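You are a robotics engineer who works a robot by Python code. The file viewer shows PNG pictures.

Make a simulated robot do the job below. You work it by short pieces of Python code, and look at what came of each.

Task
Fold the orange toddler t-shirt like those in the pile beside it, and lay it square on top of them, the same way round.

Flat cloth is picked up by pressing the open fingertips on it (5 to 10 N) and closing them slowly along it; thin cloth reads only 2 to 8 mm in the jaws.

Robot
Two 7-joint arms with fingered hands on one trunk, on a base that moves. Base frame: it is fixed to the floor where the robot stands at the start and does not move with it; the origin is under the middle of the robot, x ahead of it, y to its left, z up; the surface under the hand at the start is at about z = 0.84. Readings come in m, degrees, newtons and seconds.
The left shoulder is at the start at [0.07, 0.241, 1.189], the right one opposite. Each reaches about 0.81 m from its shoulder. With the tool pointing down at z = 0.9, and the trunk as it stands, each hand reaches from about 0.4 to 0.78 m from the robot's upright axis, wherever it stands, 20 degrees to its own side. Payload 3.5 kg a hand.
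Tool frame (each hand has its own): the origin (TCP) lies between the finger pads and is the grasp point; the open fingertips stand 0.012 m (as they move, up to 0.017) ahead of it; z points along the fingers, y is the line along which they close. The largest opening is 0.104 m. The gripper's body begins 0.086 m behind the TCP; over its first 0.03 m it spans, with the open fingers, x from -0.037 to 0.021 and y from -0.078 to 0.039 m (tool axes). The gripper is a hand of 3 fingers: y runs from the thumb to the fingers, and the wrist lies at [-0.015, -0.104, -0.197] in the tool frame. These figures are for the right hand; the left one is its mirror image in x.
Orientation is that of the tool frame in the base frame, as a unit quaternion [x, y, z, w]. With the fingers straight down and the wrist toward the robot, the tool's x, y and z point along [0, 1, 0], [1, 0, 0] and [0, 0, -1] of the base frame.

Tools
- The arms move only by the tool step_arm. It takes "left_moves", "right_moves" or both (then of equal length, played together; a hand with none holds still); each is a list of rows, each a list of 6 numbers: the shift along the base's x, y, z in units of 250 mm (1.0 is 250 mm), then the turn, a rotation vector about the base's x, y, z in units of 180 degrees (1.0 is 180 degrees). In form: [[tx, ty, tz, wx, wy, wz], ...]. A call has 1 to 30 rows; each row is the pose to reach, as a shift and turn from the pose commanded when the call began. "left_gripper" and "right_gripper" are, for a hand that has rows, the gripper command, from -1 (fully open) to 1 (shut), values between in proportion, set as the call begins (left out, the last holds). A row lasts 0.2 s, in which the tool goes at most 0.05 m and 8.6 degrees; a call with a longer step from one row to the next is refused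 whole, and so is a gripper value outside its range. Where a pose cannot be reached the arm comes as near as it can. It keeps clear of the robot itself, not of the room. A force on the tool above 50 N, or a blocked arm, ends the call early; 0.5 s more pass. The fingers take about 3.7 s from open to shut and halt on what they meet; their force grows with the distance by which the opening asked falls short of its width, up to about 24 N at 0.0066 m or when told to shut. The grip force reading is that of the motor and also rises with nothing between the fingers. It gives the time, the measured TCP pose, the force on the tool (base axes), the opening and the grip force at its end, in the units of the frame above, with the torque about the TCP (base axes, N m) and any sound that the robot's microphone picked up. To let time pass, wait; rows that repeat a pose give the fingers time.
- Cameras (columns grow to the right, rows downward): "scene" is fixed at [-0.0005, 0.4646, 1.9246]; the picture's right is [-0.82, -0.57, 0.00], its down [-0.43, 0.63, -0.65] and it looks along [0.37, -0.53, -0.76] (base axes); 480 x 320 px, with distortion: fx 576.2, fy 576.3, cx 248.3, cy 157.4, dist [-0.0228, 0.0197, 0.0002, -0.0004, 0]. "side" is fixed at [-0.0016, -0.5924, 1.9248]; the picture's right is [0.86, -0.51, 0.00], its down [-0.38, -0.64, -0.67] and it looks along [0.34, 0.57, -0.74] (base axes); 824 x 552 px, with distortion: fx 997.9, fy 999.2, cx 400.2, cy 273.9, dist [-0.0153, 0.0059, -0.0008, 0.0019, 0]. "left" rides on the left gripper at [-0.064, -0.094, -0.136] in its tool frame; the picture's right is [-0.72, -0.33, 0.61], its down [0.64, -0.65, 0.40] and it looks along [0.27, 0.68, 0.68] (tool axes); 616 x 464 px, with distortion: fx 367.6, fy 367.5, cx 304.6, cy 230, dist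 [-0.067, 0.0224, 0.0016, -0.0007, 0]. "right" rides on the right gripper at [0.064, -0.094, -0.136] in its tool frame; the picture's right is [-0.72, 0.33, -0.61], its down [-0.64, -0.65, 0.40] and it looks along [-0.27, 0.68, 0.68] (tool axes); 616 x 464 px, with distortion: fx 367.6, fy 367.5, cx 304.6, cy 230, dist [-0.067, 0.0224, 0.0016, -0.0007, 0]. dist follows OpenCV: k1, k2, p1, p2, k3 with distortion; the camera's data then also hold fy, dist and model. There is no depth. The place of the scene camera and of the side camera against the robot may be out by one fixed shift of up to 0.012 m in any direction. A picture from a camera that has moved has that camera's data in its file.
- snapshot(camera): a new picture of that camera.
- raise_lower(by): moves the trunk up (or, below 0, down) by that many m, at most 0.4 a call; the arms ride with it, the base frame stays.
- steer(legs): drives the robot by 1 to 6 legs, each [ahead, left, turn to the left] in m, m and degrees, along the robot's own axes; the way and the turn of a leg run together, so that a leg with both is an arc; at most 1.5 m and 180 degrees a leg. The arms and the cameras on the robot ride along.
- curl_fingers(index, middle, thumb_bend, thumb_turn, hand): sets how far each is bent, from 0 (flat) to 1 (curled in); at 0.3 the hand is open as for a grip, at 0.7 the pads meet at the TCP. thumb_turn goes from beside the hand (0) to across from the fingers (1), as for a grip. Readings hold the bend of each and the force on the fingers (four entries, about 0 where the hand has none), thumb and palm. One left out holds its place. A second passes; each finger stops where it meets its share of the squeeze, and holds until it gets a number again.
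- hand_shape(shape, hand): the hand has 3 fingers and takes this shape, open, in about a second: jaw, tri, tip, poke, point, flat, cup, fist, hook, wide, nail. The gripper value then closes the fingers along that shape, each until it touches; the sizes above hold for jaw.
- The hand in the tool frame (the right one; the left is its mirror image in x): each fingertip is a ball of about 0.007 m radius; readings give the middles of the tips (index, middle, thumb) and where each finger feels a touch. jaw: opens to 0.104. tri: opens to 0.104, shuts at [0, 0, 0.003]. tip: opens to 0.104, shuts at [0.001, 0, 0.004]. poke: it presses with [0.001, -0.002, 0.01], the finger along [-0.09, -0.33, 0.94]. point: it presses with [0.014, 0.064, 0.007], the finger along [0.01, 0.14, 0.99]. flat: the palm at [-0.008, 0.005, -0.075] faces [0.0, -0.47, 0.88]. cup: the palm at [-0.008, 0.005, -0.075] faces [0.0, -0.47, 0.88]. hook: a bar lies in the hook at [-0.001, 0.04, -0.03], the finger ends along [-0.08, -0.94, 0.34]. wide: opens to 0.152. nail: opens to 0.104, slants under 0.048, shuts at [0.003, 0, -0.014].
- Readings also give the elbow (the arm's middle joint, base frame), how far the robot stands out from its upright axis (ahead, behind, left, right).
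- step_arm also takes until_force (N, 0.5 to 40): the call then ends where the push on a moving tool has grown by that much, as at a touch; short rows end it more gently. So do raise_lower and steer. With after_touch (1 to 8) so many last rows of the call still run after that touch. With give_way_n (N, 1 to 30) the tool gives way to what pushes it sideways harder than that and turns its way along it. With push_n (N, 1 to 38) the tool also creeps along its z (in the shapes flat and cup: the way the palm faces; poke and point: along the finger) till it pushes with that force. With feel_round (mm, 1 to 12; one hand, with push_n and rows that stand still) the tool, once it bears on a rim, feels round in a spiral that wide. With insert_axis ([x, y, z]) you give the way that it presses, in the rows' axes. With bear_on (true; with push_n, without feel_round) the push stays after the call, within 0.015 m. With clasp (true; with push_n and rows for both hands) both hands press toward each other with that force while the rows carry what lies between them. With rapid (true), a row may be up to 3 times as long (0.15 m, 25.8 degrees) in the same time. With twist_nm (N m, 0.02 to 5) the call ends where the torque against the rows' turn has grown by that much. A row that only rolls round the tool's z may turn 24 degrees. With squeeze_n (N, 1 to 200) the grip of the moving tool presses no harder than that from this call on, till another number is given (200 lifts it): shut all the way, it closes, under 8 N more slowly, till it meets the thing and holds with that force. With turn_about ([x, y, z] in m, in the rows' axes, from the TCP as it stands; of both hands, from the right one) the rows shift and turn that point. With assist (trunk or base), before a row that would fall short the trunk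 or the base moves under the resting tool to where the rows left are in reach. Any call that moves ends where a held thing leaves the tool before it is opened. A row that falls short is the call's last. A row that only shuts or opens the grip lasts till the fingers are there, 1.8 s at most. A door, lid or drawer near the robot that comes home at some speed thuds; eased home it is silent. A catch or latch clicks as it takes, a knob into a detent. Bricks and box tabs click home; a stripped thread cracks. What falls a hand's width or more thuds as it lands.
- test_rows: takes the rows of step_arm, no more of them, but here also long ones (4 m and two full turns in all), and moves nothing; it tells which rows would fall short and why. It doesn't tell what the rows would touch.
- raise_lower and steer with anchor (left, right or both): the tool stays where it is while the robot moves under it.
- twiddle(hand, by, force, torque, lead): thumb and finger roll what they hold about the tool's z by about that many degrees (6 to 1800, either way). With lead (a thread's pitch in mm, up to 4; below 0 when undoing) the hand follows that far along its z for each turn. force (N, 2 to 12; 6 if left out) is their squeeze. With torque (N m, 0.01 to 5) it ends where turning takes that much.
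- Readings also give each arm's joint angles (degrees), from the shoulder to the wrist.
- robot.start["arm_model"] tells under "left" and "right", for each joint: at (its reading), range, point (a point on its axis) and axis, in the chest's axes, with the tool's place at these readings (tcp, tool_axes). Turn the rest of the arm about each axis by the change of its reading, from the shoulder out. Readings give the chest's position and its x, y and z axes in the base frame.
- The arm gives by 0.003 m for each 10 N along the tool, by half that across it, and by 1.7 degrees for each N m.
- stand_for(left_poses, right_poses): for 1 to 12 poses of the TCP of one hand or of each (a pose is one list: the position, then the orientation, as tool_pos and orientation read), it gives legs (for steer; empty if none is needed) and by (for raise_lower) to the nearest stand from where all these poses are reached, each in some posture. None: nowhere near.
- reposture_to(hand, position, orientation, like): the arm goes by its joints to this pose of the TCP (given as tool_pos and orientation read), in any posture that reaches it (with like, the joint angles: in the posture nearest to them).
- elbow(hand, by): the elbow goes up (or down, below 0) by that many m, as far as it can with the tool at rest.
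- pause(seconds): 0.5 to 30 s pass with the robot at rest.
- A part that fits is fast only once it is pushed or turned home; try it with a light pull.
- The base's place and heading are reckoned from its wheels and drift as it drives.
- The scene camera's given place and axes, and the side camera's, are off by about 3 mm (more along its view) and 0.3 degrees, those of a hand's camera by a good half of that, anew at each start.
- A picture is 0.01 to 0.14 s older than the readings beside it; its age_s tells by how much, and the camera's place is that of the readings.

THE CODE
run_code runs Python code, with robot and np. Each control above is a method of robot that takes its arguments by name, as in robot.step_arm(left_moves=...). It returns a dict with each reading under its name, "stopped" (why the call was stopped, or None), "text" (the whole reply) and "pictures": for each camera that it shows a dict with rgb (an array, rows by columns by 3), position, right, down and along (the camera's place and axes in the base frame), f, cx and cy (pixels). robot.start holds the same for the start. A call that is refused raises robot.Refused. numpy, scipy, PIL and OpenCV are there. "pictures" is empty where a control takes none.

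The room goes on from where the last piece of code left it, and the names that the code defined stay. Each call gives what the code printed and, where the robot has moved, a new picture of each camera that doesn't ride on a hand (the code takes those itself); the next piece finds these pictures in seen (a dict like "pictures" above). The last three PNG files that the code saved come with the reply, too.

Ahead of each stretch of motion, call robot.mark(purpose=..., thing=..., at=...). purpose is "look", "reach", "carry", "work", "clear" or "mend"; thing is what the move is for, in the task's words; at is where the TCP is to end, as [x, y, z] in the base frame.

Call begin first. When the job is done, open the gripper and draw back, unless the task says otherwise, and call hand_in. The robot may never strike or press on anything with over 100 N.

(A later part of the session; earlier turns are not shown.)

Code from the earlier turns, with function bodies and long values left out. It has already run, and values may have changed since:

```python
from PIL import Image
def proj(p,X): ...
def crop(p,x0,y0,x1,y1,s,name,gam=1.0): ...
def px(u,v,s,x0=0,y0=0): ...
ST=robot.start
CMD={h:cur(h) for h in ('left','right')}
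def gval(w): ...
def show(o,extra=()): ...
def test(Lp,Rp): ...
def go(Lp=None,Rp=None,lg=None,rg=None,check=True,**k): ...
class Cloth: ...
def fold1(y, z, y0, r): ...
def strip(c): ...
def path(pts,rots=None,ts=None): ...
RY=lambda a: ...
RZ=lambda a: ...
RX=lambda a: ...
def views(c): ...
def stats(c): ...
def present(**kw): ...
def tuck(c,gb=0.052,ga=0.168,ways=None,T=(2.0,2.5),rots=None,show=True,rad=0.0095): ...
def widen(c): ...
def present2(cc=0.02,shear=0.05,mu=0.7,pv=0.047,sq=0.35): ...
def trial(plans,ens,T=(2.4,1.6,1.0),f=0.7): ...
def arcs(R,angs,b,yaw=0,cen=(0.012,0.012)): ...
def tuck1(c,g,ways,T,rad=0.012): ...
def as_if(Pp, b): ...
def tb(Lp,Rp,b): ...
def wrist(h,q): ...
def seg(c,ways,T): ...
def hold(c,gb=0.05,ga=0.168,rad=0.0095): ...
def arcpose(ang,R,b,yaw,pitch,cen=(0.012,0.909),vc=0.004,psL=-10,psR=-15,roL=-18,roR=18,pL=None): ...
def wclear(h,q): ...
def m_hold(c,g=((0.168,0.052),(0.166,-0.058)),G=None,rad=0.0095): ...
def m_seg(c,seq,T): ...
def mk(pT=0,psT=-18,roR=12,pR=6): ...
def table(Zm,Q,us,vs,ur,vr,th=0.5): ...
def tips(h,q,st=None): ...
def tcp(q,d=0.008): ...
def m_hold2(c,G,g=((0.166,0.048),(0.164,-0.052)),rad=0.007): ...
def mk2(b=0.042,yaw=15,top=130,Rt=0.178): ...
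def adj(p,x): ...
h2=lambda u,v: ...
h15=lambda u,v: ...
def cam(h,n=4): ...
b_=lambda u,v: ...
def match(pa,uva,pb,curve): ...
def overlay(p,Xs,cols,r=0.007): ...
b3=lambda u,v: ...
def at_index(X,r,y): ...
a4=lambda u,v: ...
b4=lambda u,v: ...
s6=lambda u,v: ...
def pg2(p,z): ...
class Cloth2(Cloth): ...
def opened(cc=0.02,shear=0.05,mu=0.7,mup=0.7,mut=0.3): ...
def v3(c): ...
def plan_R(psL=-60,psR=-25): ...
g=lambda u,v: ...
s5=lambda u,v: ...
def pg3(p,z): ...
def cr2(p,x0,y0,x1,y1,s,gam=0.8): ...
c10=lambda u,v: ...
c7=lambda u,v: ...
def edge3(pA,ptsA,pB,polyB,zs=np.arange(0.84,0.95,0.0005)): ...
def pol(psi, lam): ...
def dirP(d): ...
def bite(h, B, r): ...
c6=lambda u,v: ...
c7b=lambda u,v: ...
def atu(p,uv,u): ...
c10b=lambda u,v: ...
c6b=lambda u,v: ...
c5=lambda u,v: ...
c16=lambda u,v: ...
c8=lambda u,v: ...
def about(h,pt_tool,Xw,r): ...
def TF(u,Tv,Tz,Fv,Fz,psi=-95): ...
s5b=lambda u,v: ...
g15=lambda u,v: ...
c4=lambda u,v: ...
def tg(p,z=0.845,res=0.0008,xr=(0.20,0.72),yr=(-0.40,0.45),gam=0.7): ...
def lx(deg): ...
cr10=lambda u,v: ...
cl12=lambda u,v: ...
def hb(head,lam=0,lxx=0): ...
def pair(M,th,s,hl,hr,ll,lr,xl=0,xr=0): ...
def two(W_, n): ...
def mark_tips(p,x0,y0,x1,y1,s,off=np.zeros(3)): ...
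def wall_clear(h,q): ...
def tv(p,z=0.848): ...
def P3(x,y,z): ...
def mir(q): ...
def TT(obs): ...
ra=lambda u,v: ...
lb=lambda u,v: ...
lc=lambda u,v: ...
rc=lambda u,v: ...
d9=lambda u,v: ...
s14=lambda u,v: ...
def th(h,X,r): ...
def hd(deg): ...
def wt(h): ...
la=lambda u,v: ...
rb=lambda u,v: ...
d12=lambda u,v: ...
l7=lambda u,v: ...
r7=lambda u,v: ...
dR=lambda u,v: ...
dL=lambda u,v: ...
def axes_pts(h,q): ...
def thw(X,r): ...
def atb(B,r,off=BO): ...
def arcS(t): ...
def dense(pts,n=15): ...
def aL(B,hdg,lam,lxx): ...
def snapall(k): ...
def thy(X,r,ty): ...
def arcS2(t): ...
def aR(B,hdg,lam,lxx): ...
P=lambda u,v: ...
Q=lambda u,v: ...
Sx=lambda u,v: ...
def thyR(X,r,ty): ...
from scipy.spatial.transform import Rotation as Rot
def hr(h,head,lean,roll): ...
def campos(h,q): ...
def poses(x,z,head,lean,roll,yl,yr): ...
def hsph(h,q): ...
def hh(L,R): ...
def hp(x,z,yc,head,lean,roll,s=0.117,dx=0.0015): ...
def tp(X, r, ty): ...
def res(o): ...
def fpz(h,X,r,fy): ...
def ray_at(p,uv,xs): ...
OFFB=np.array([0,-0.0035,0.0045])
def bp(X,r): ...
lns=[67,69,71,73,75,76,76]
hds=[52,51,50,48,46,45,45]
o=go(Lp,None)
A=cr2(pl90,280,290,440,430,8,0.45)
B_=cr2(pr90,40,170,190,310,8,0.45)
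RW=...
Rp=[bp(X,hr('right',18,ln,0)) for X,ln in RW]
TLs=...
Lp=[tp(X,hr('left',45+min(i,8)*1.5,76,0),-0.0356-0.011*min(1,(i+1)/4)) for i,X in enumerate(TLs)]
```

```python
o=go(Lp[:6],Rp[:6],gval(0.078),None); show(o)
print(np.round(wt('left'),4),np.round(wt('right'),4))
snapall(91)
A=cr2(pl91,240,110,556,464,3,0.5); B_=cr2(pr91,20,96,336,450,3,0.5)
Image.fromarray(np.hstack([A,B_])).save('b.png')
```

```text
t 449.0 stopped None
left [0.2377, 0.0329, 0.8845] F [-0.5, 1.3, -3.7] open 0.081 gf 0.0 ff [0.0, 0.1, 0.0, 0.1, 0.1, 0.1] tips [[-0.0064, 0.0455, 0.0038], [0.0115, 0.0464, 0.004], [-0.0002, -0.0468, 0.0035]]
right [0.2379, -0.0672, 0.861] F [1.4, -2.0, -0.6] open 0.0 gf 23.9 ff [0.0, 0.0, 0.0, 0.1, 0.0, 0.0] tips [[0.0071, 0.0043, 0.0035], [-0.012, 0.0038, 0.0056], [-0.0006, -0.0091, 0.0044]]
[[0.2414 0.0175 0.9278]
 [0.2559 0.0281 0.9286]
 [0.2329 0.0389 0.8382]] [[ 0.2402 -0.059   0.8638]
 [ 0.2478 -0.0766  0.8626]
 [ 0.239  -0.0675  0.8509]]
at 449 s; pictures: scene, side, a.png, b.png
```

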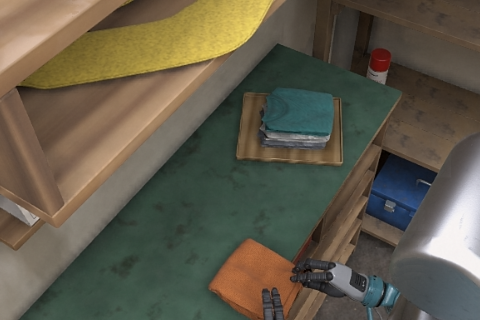

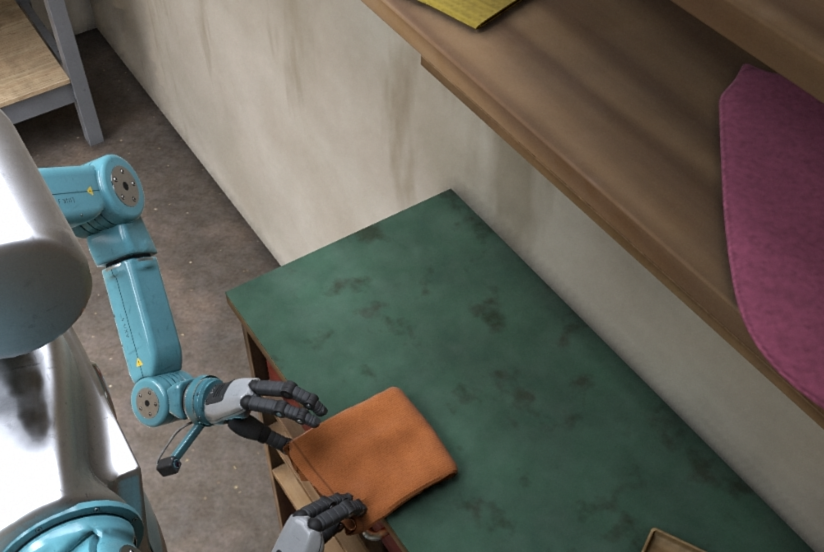

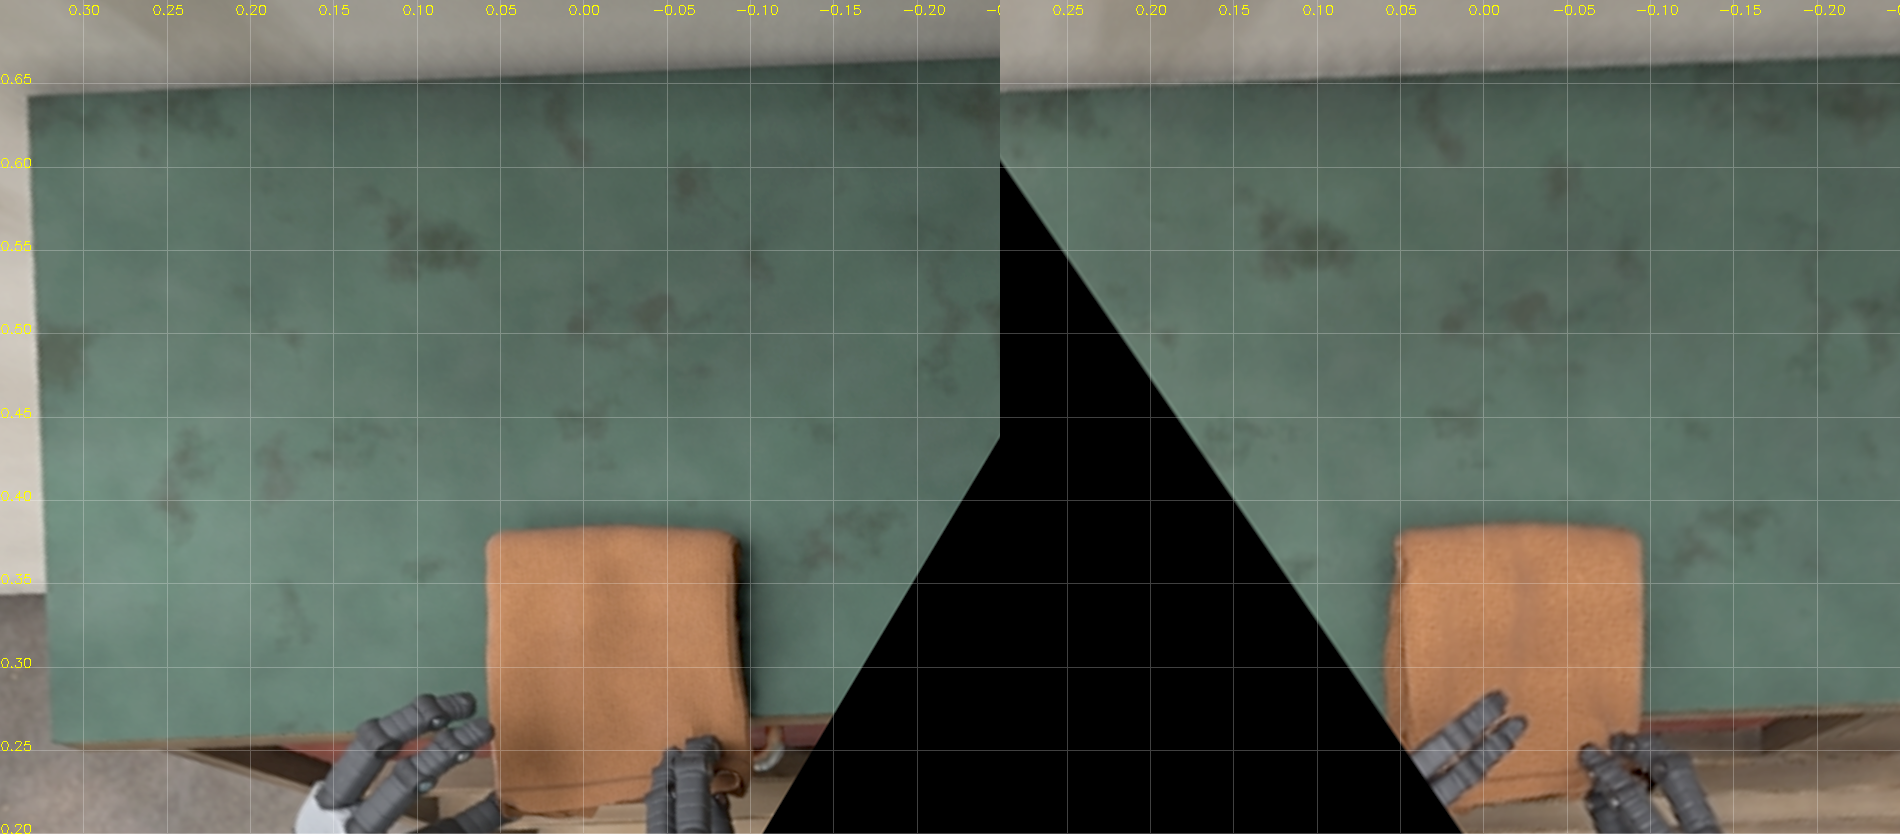

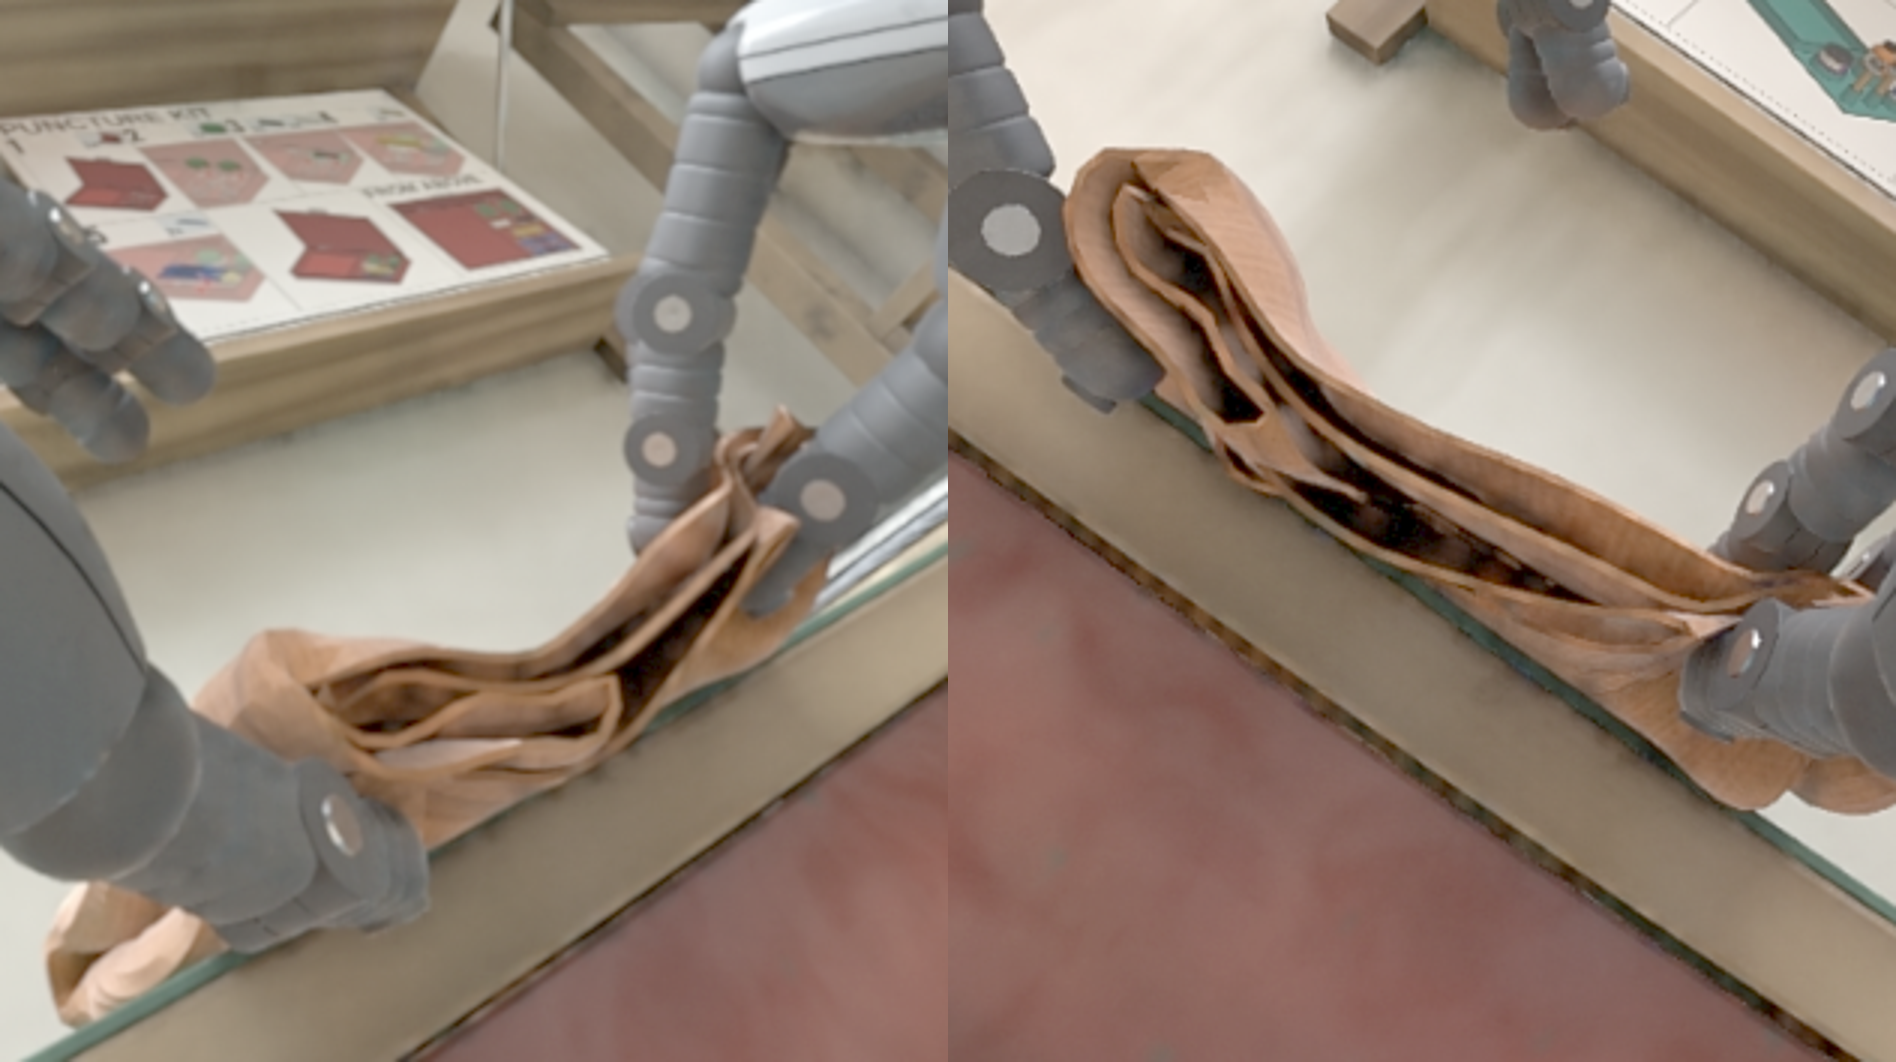

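```python
TLs=[(0.232,0.039,0.832),(0.231,0.039,0.822),(0.231,0.039,0.811),(0.234,0.038,0.802),(0.242,0.037,0.799),(0.250,0.035,0.801),(0.254,0.034,0.807)]
Lp=[tp(X,hr('left',53+min(i,4),76,0),-0.0468) for i,X in enumerate(TLs)]
o=go(Lp,None); show(o)
print(np.round(wt('left'),4))
snapall(92)
A=cr2(pl92,240,110,556,464,3,0.5); B_=cr2(pr92,20,96,336,450,3,0.5)
Image.fromarray(np.hstack([A,B_])).save('b.png')
```

```text
t 450.9 stopped None
left [0.2584, 0.0264, 0.8523] F [-0.9, 1.1, -3.7] open 0.081 gf 0.1 ff [0.1, 0.1, 0.0, 0.0, 0.0, 0.1] tips [[-0.0064, 0.0455, 0.0038], [0.0115, 0.0464, 0.004], [-0.0002, -0.0468, 0.0035]]
right [0.2384, -0.0672, 0.8613] F [1.1, -1.4, -1.0] open 0.0 gf 23.5 ff [0.1, 0.1, 0.0, 0.0, 0.0, 0.0] tips [[0.006, 0.0044, 0.0047], [-0.0131, 0.0034, 0.0051], [-0.0006, -0.0091, 0.0044]]
[[0.2611 0.0106 0.8955]
 [0.2763 0.02   0.8963]
 [0.2538 0.033  0.8061]]
at 451 s; pictures: scene, side, a.png, b.png
```

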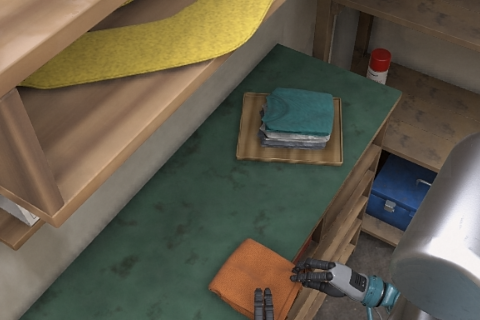

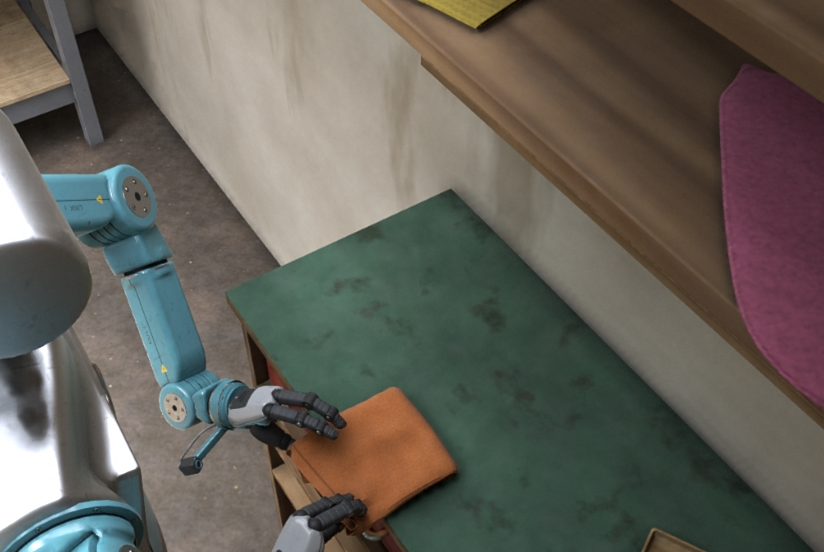

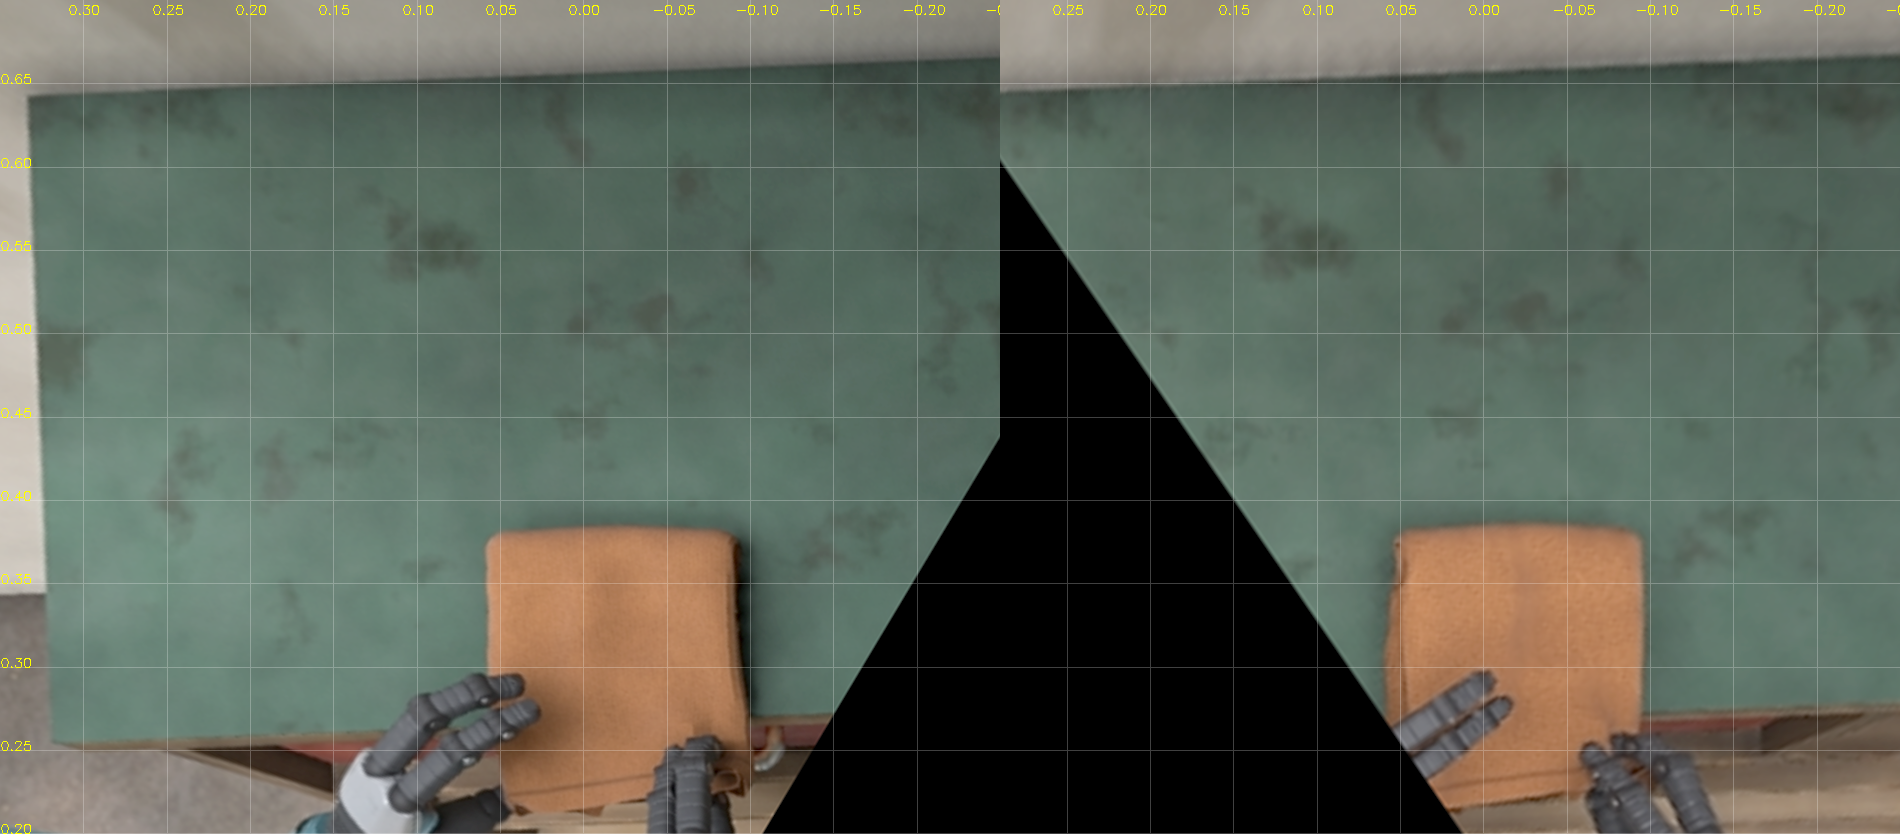

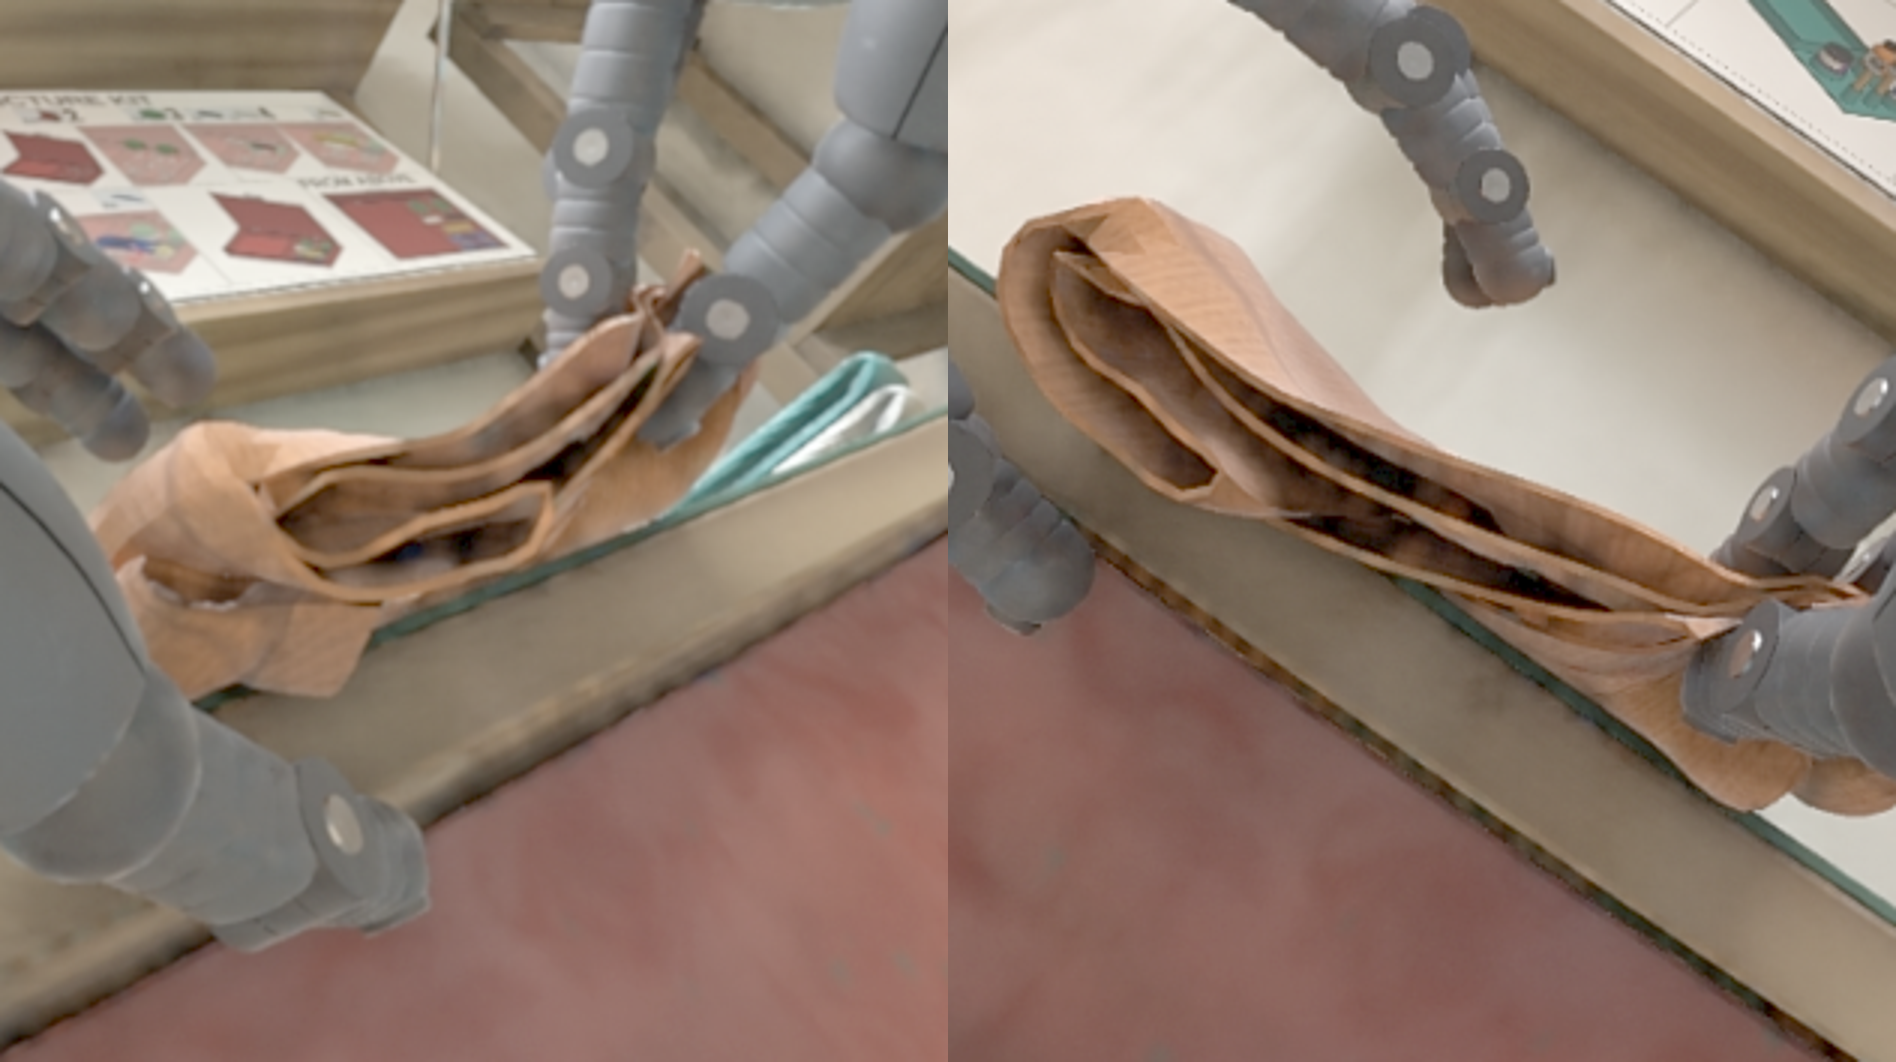

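```python
for nm,l,r in [('Lflap corner',(548,485),(268,478)),('Lhem fold',(262,485),(135,235)),('inner',(280,515),(108,255)),('hem peak',(200,425),(195,198))]:
    print(nm,TT([(pl92,px(*l,3,240,110)),(pr92,px(*r,3,20,96))]))
xs=[0.21,0.22,0.23,0.24,0.25,0.26]
for nm,l in [('tip',(335,695)),('band base',(245,680)),('sh corner top',(125,570)),('sh low',(195,695)),('sh loop',(235,600))]:
    print(nm,ray_at(pl92,px(*l,3,240,110),xs))
print('right cam check',[np.round(proj(pr92,np.array([X])),0) for X in [(0.225,0.025,0.835),(0.25,0.05,0.85)]])
A=cr2(pl92,250,230,450,400,6,0.6); Image.fromarray(A).save('a.png')
crop(D92,270,380,470,545,7,'b.png',0.6)
```

```text
Lflap corner (array([0.2123, 0.0052, 0.8301]), array([0.0005, 0.0005]))
Lhem fold (array([0.2154, 0.044 , 0.8448]), array([0.0012, 0.0012]))
inner (array([0.2151, 0.0443, 0.8403]), array([0.0013, 0.0013]))
hem peak (array([0.2187, 0.0447, 0.856 ]), array([0., 0.]))
tip [[0.21, 0.055, 0.816], [0.22, 0.047, 0.818], [0.23, 0.04, 0.821], [0.24, 0.033, 0.823], [0.25, 0.026, 0.826], [0.26, 0.019, 0.828]]
band base [[0.21, 0.063, 0.82], [0.22, 0.057, 0.823], [0.23, 0.05, 0.827], [0.24, 0.044, 0.83], [0.25, 0.038, 0.833], [0.26, 0.032, 0.836]]
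sh corner top [[0.21, 0.069, 0.835], [0.22, 0.064, 0.84], [0.23, 0.058, 0.845], [0.24, 0.052, 0.85], [0.25, 0.047, 0.854], [0.26, 0.041, 0.859]]
sh low [[0.21, 0.069, 0.821], [0.22, 0.063, 0.824], [0.23, 0.057, 0.827], [0.24, 0.052, 0.83], [0.25, 0.046, 0.833], [0.26, 0.04, 0.836]]
sh loop [[0.21, 0.059, 0.829], [0.22, 0.053, 0.833], [0.23, 0.046, 0.837], [0.24, 0.039, 0.841], [0.25, 0.033, 0.845], [0.26, 0.026, 0.848]]
right cam check [array([[ 89., 228.]]), array([[ 87., 195.]])]
at 451 s; pictures: a.png, b.png
```

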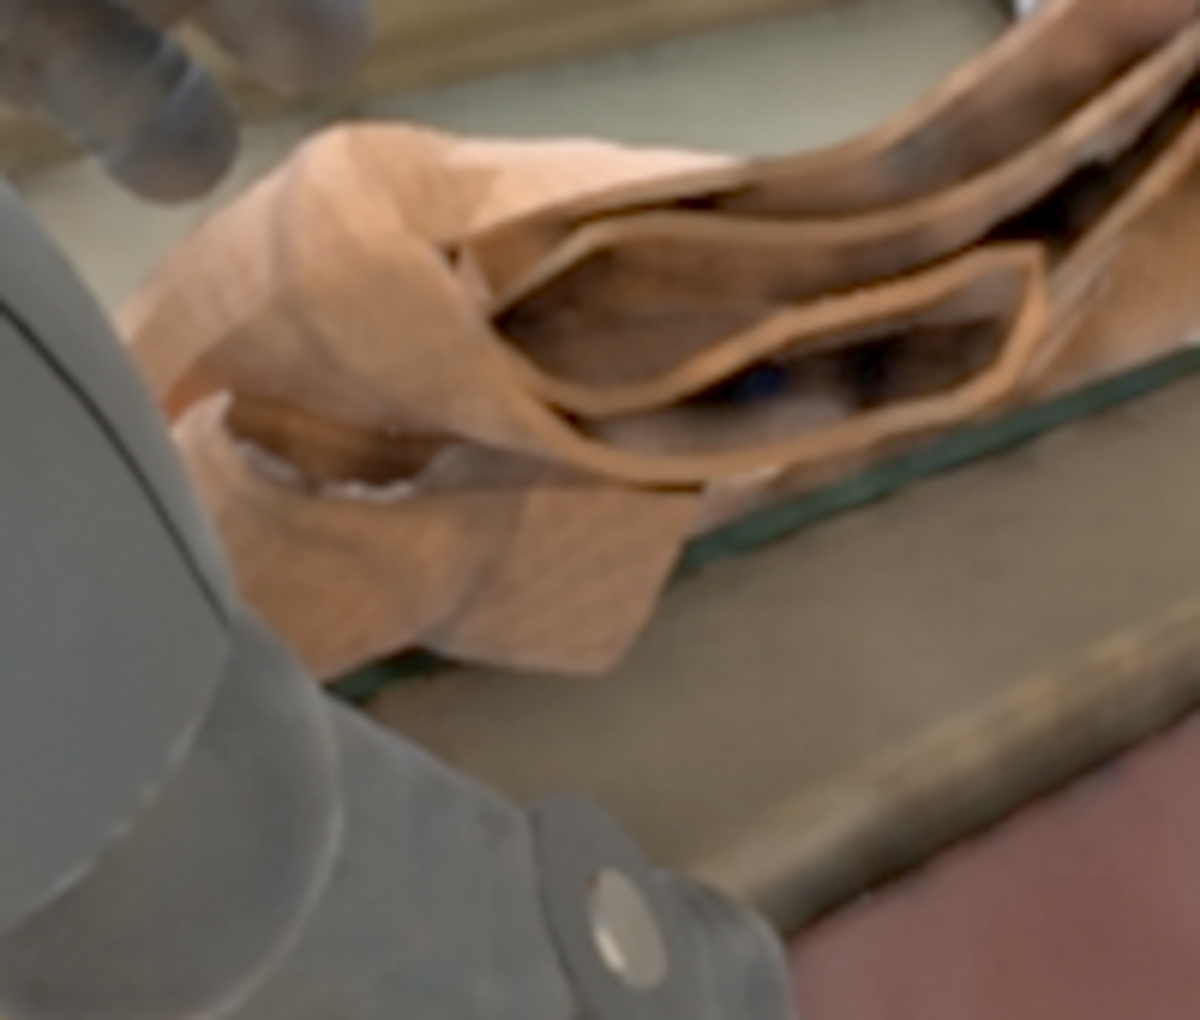

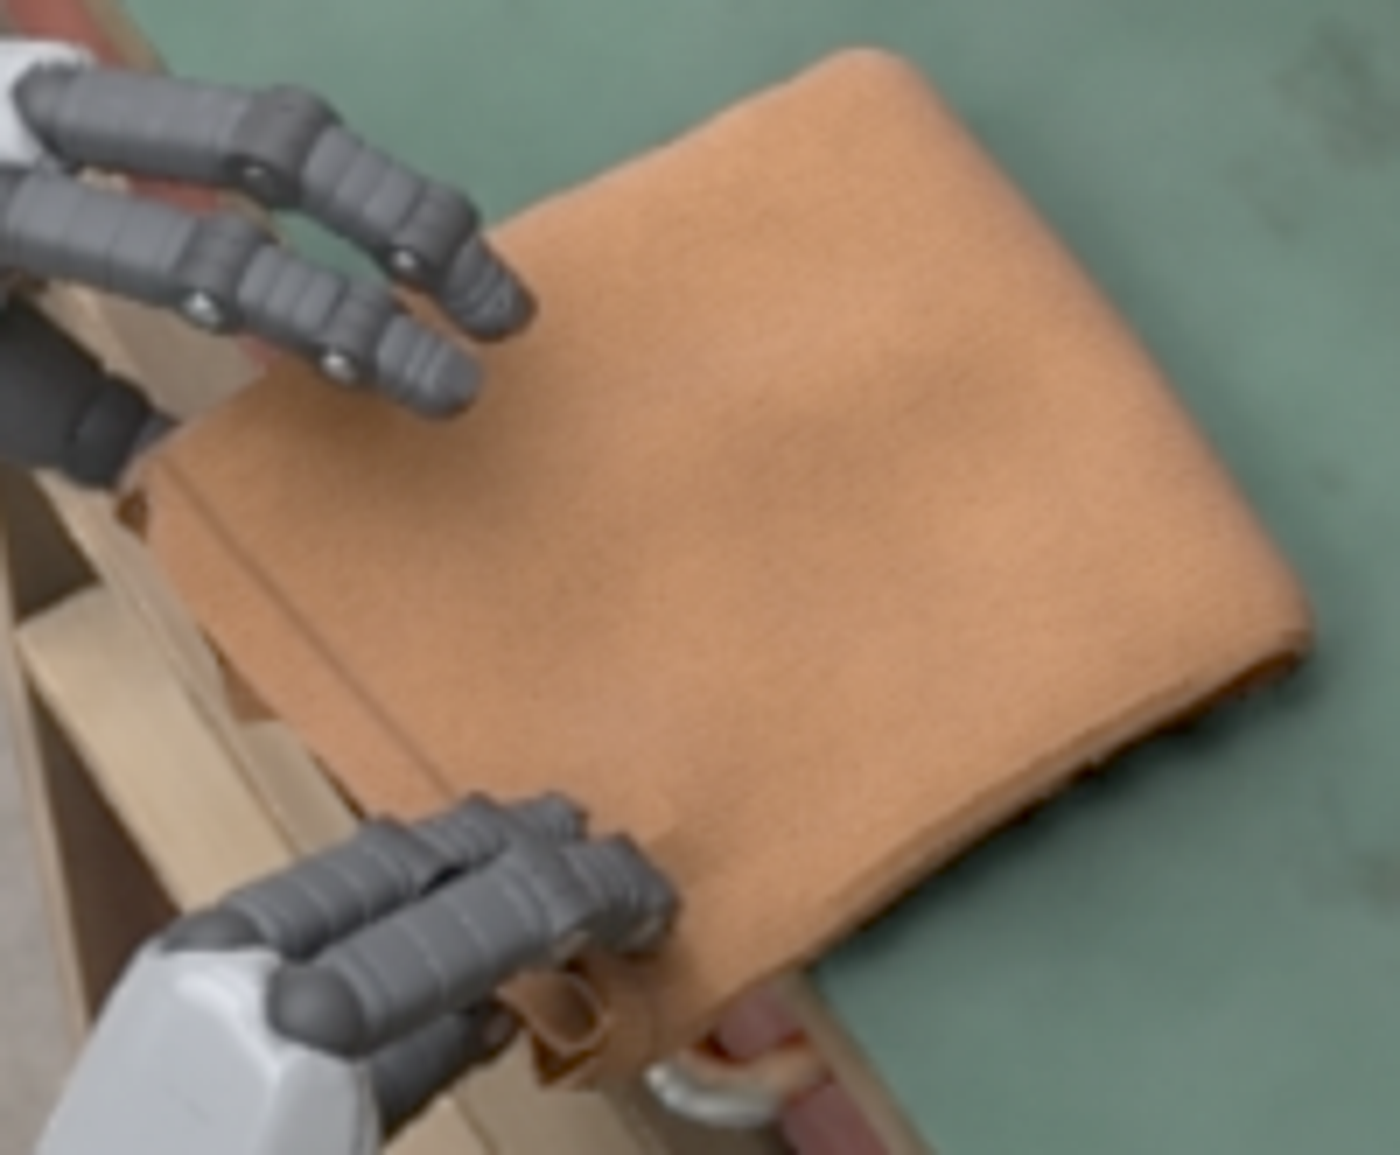

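```python
def rL(tau,psi,lam): return Rot.from_euler('y',-tau,degrees=True)*hr('left',psi,lam,0)
for psi in (35,45,55):
  for tau in (25,35,45,55):
    r=rL(tau,psi,76)
    Ls=[tp((0.25,0.034,0.80),r,-0.0468),tp((0.255,0.032,0.828),r,-0.03),tp((0.252,0.032,0.835),r,-0.01),tp((0.26,0.032,0.87),rL(-20,psi,76),-0.01),tp((0.32,0.032,0.97),rL(-70,psi,76),-0.01)]
    y=r.apply([0,1,0])
    o=test(Ls,[CMD['right']]*5)
    print(psi,tau,'eff',round(np.degrees(np.arctan2(-y[0],y[2]))),'wrist',np.round(wrist('left',Ls[1]),3),'cam',np.round(campos('left',Ls[1]),3),res(o)[0],round(hh(Ls[1],CMD['right']),3))
print(ST['left_joint angles'],ST['left_elbow'])
print([j['range'] for j in robot.start['arm_model']['left']['joints']] if 'joints' in robot.start['arm_model']['left'] else robot.start['arm_model']['left'].keys())
```

```text
35 25 eff 13 wrist [0.115 0.166 0.737] cam [0.122 0.066 0.735] ok 0.057
35 35 eff 23 wrist [0.133 0.166 0.714] cam [0.14  0.066 0.713] ok 0.058
35 45 eff 33 wrist [0.155 0.166 0.695] cam [0.162 0.066 0.695] ok 0.059
35 55 eff 43 wrist [0.18  0.166 0.679] cam [0.187 0.066 0.681] ok 0.062
45 25 eff 15 wrist [0.139 0.192 0.748] cam [0.13  0.093 0.738] ok 0.056
45 35 eff 25 wrist [0.154 0.192 0.729] cam [0.147 0.093 0.718] ok 0.057
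45 45 eff 35 wrist [0.173 0.192 0.713] cam [0.168 0.093 0.701] ok 0.058
45 55 eff 45 wrist [0.194 0.192 0.7  ] cam [0.191 0.093 0.688] ok 0.061
55 25 eff 17 wrist [0.166 0.214 0.761] cam [0.141 0.118 0.744] ok 0.055
55 35 eff 27 wrist [0.179 0.214 0.746] cam [0.158 0.118 0.725] ok 0.056
55 45 eff 37 wrist [0.194 0.214 0.734] cam [0.177 0.118 0.71 ] ok 0.058
55 55 eff 47 wrist [0.211 0.214 0.725] cam [0.199 0.118 0.698] ok 0.06
[58.4, 31.2, -124.4, 92.9, -105.6, -74.7, 151.7] [0.153, 0.406, 1.005]
dict_keys(['at', 'range', 'point', 'axis', 'slides', 'tcp', 'tool_axes'])
at 451 s; pictures: scene, side
```

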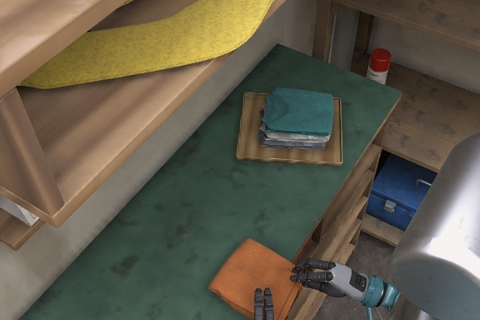

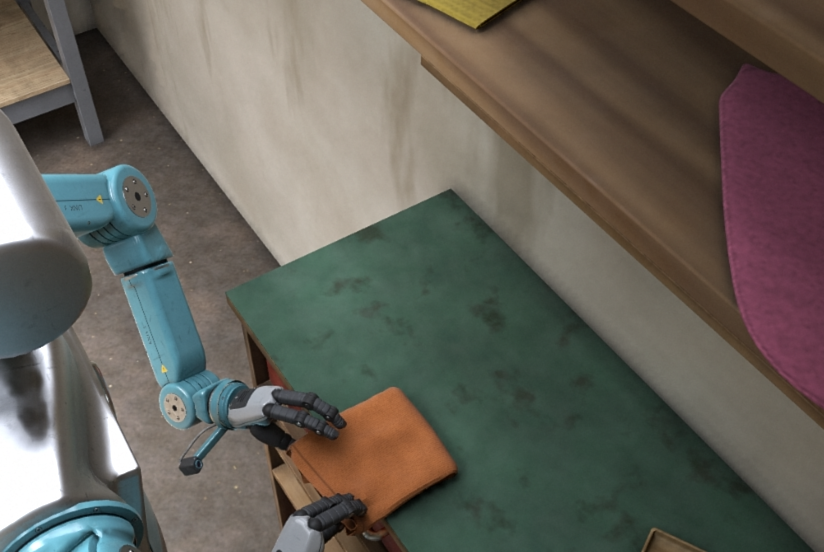

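```python
from scipy.spatial.transform import Slerp
n=8
ks=(1-np.cos(np.linspace(0,np.pi,n+1)[1:]))/2; ks=0.5*ks+0.5*np.linspace(0,1,n+1)[1:]
sl=Slerp([0,1],Rot.concatenate([CMD['left'][1],rL(47,38,76)]))
Lp=[tp(P3(0.254,0.034,0.807)*(1-k)+P3(0.254,0.018,0.808)*k,sl(k),-0.0468) for k in ks]
b0=CMD['right'][0]+CMD['right'][1].apply(OFFB)
Rp=[bp(b0+P3(-0.012,-0.017,-0.004)*k,hr('right',18,70+5*k,0)) for k in ks]
print(np.round([l[0]+l[1].apply([0,0.046,0.004]) for l in Lp],3).tolist(),np.round([hh(l,r) for l,r in zip(Lp,Rp)],3))
o=go(Lp,Rp); show(o); print(o['left_elbow'],o['left_joint angles'])
print(np.round(wt('left'),4),np.round(wt('right'),4))
snapall(93)
A=cr2(pl93,240,110,556,464,3,0.6); B_=cr2(pr93,20,96,336,450,3,0.6)
Image.fromarray(np.hstack([A,B_])).save('b.png')
```

```text
[[0.261, 0.014, 0.898], [0.253, 0.014, 0.898], [0.243, 0.013, 0.898], [0.232, 0.012, 0.897], [0.222, 0.01, 0.894], [0.213, 0.008, 0.89], [0.206, 0.005, 0.886], [0.201, 0.004, 0.883]] [0.055 0.056 0.056 0.057 0.058 0.059 0.06  0.06 ]
t 453.0 stopped None
left [0.224, 0.0126, 0.8443] F [1.2, 3.3, -4.0] open 0.081 gf 0.0 ff [0.0, 0.0, 0.0, 0.0, 0.0, 0.0] tips [[-0.0064, 0.0455, 0.0038], [0.0115, 0.0464, 0.004], [-0.0002, -0.0468, 0.0035]]
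right [0.2261, -0.0847, 0.8572] F [1.7, -1.6, -0.6] open 0.0 gf 23.8 ff [0.0, 0.0, 0.0, 0.0, 0.0, 0.1] tips [[0.006, 0.0044, 0.0047], [-0.0131, 0.0034, 0.0051], [-0.0006, -0.0091, 0.0044]]
[0.099, 0.299, 0.924] [38.6, 10.5, -111.5, 50.0, -132.1, -106.3, 127.7]
[[ 0.1976 -0.0013  0.8794]
 [ 0.2048  0.0126  0.8882]
 [ 0.2535  0.0171  0.8081]] [[ 0.2296 -0.0772  0.8602]
 [ 0.2357 -0.0954  0.8592]
 [ 0.2281 -0.0847  0.8473]]
at 453 s; pictures: scene, side, a.png, b.png
```

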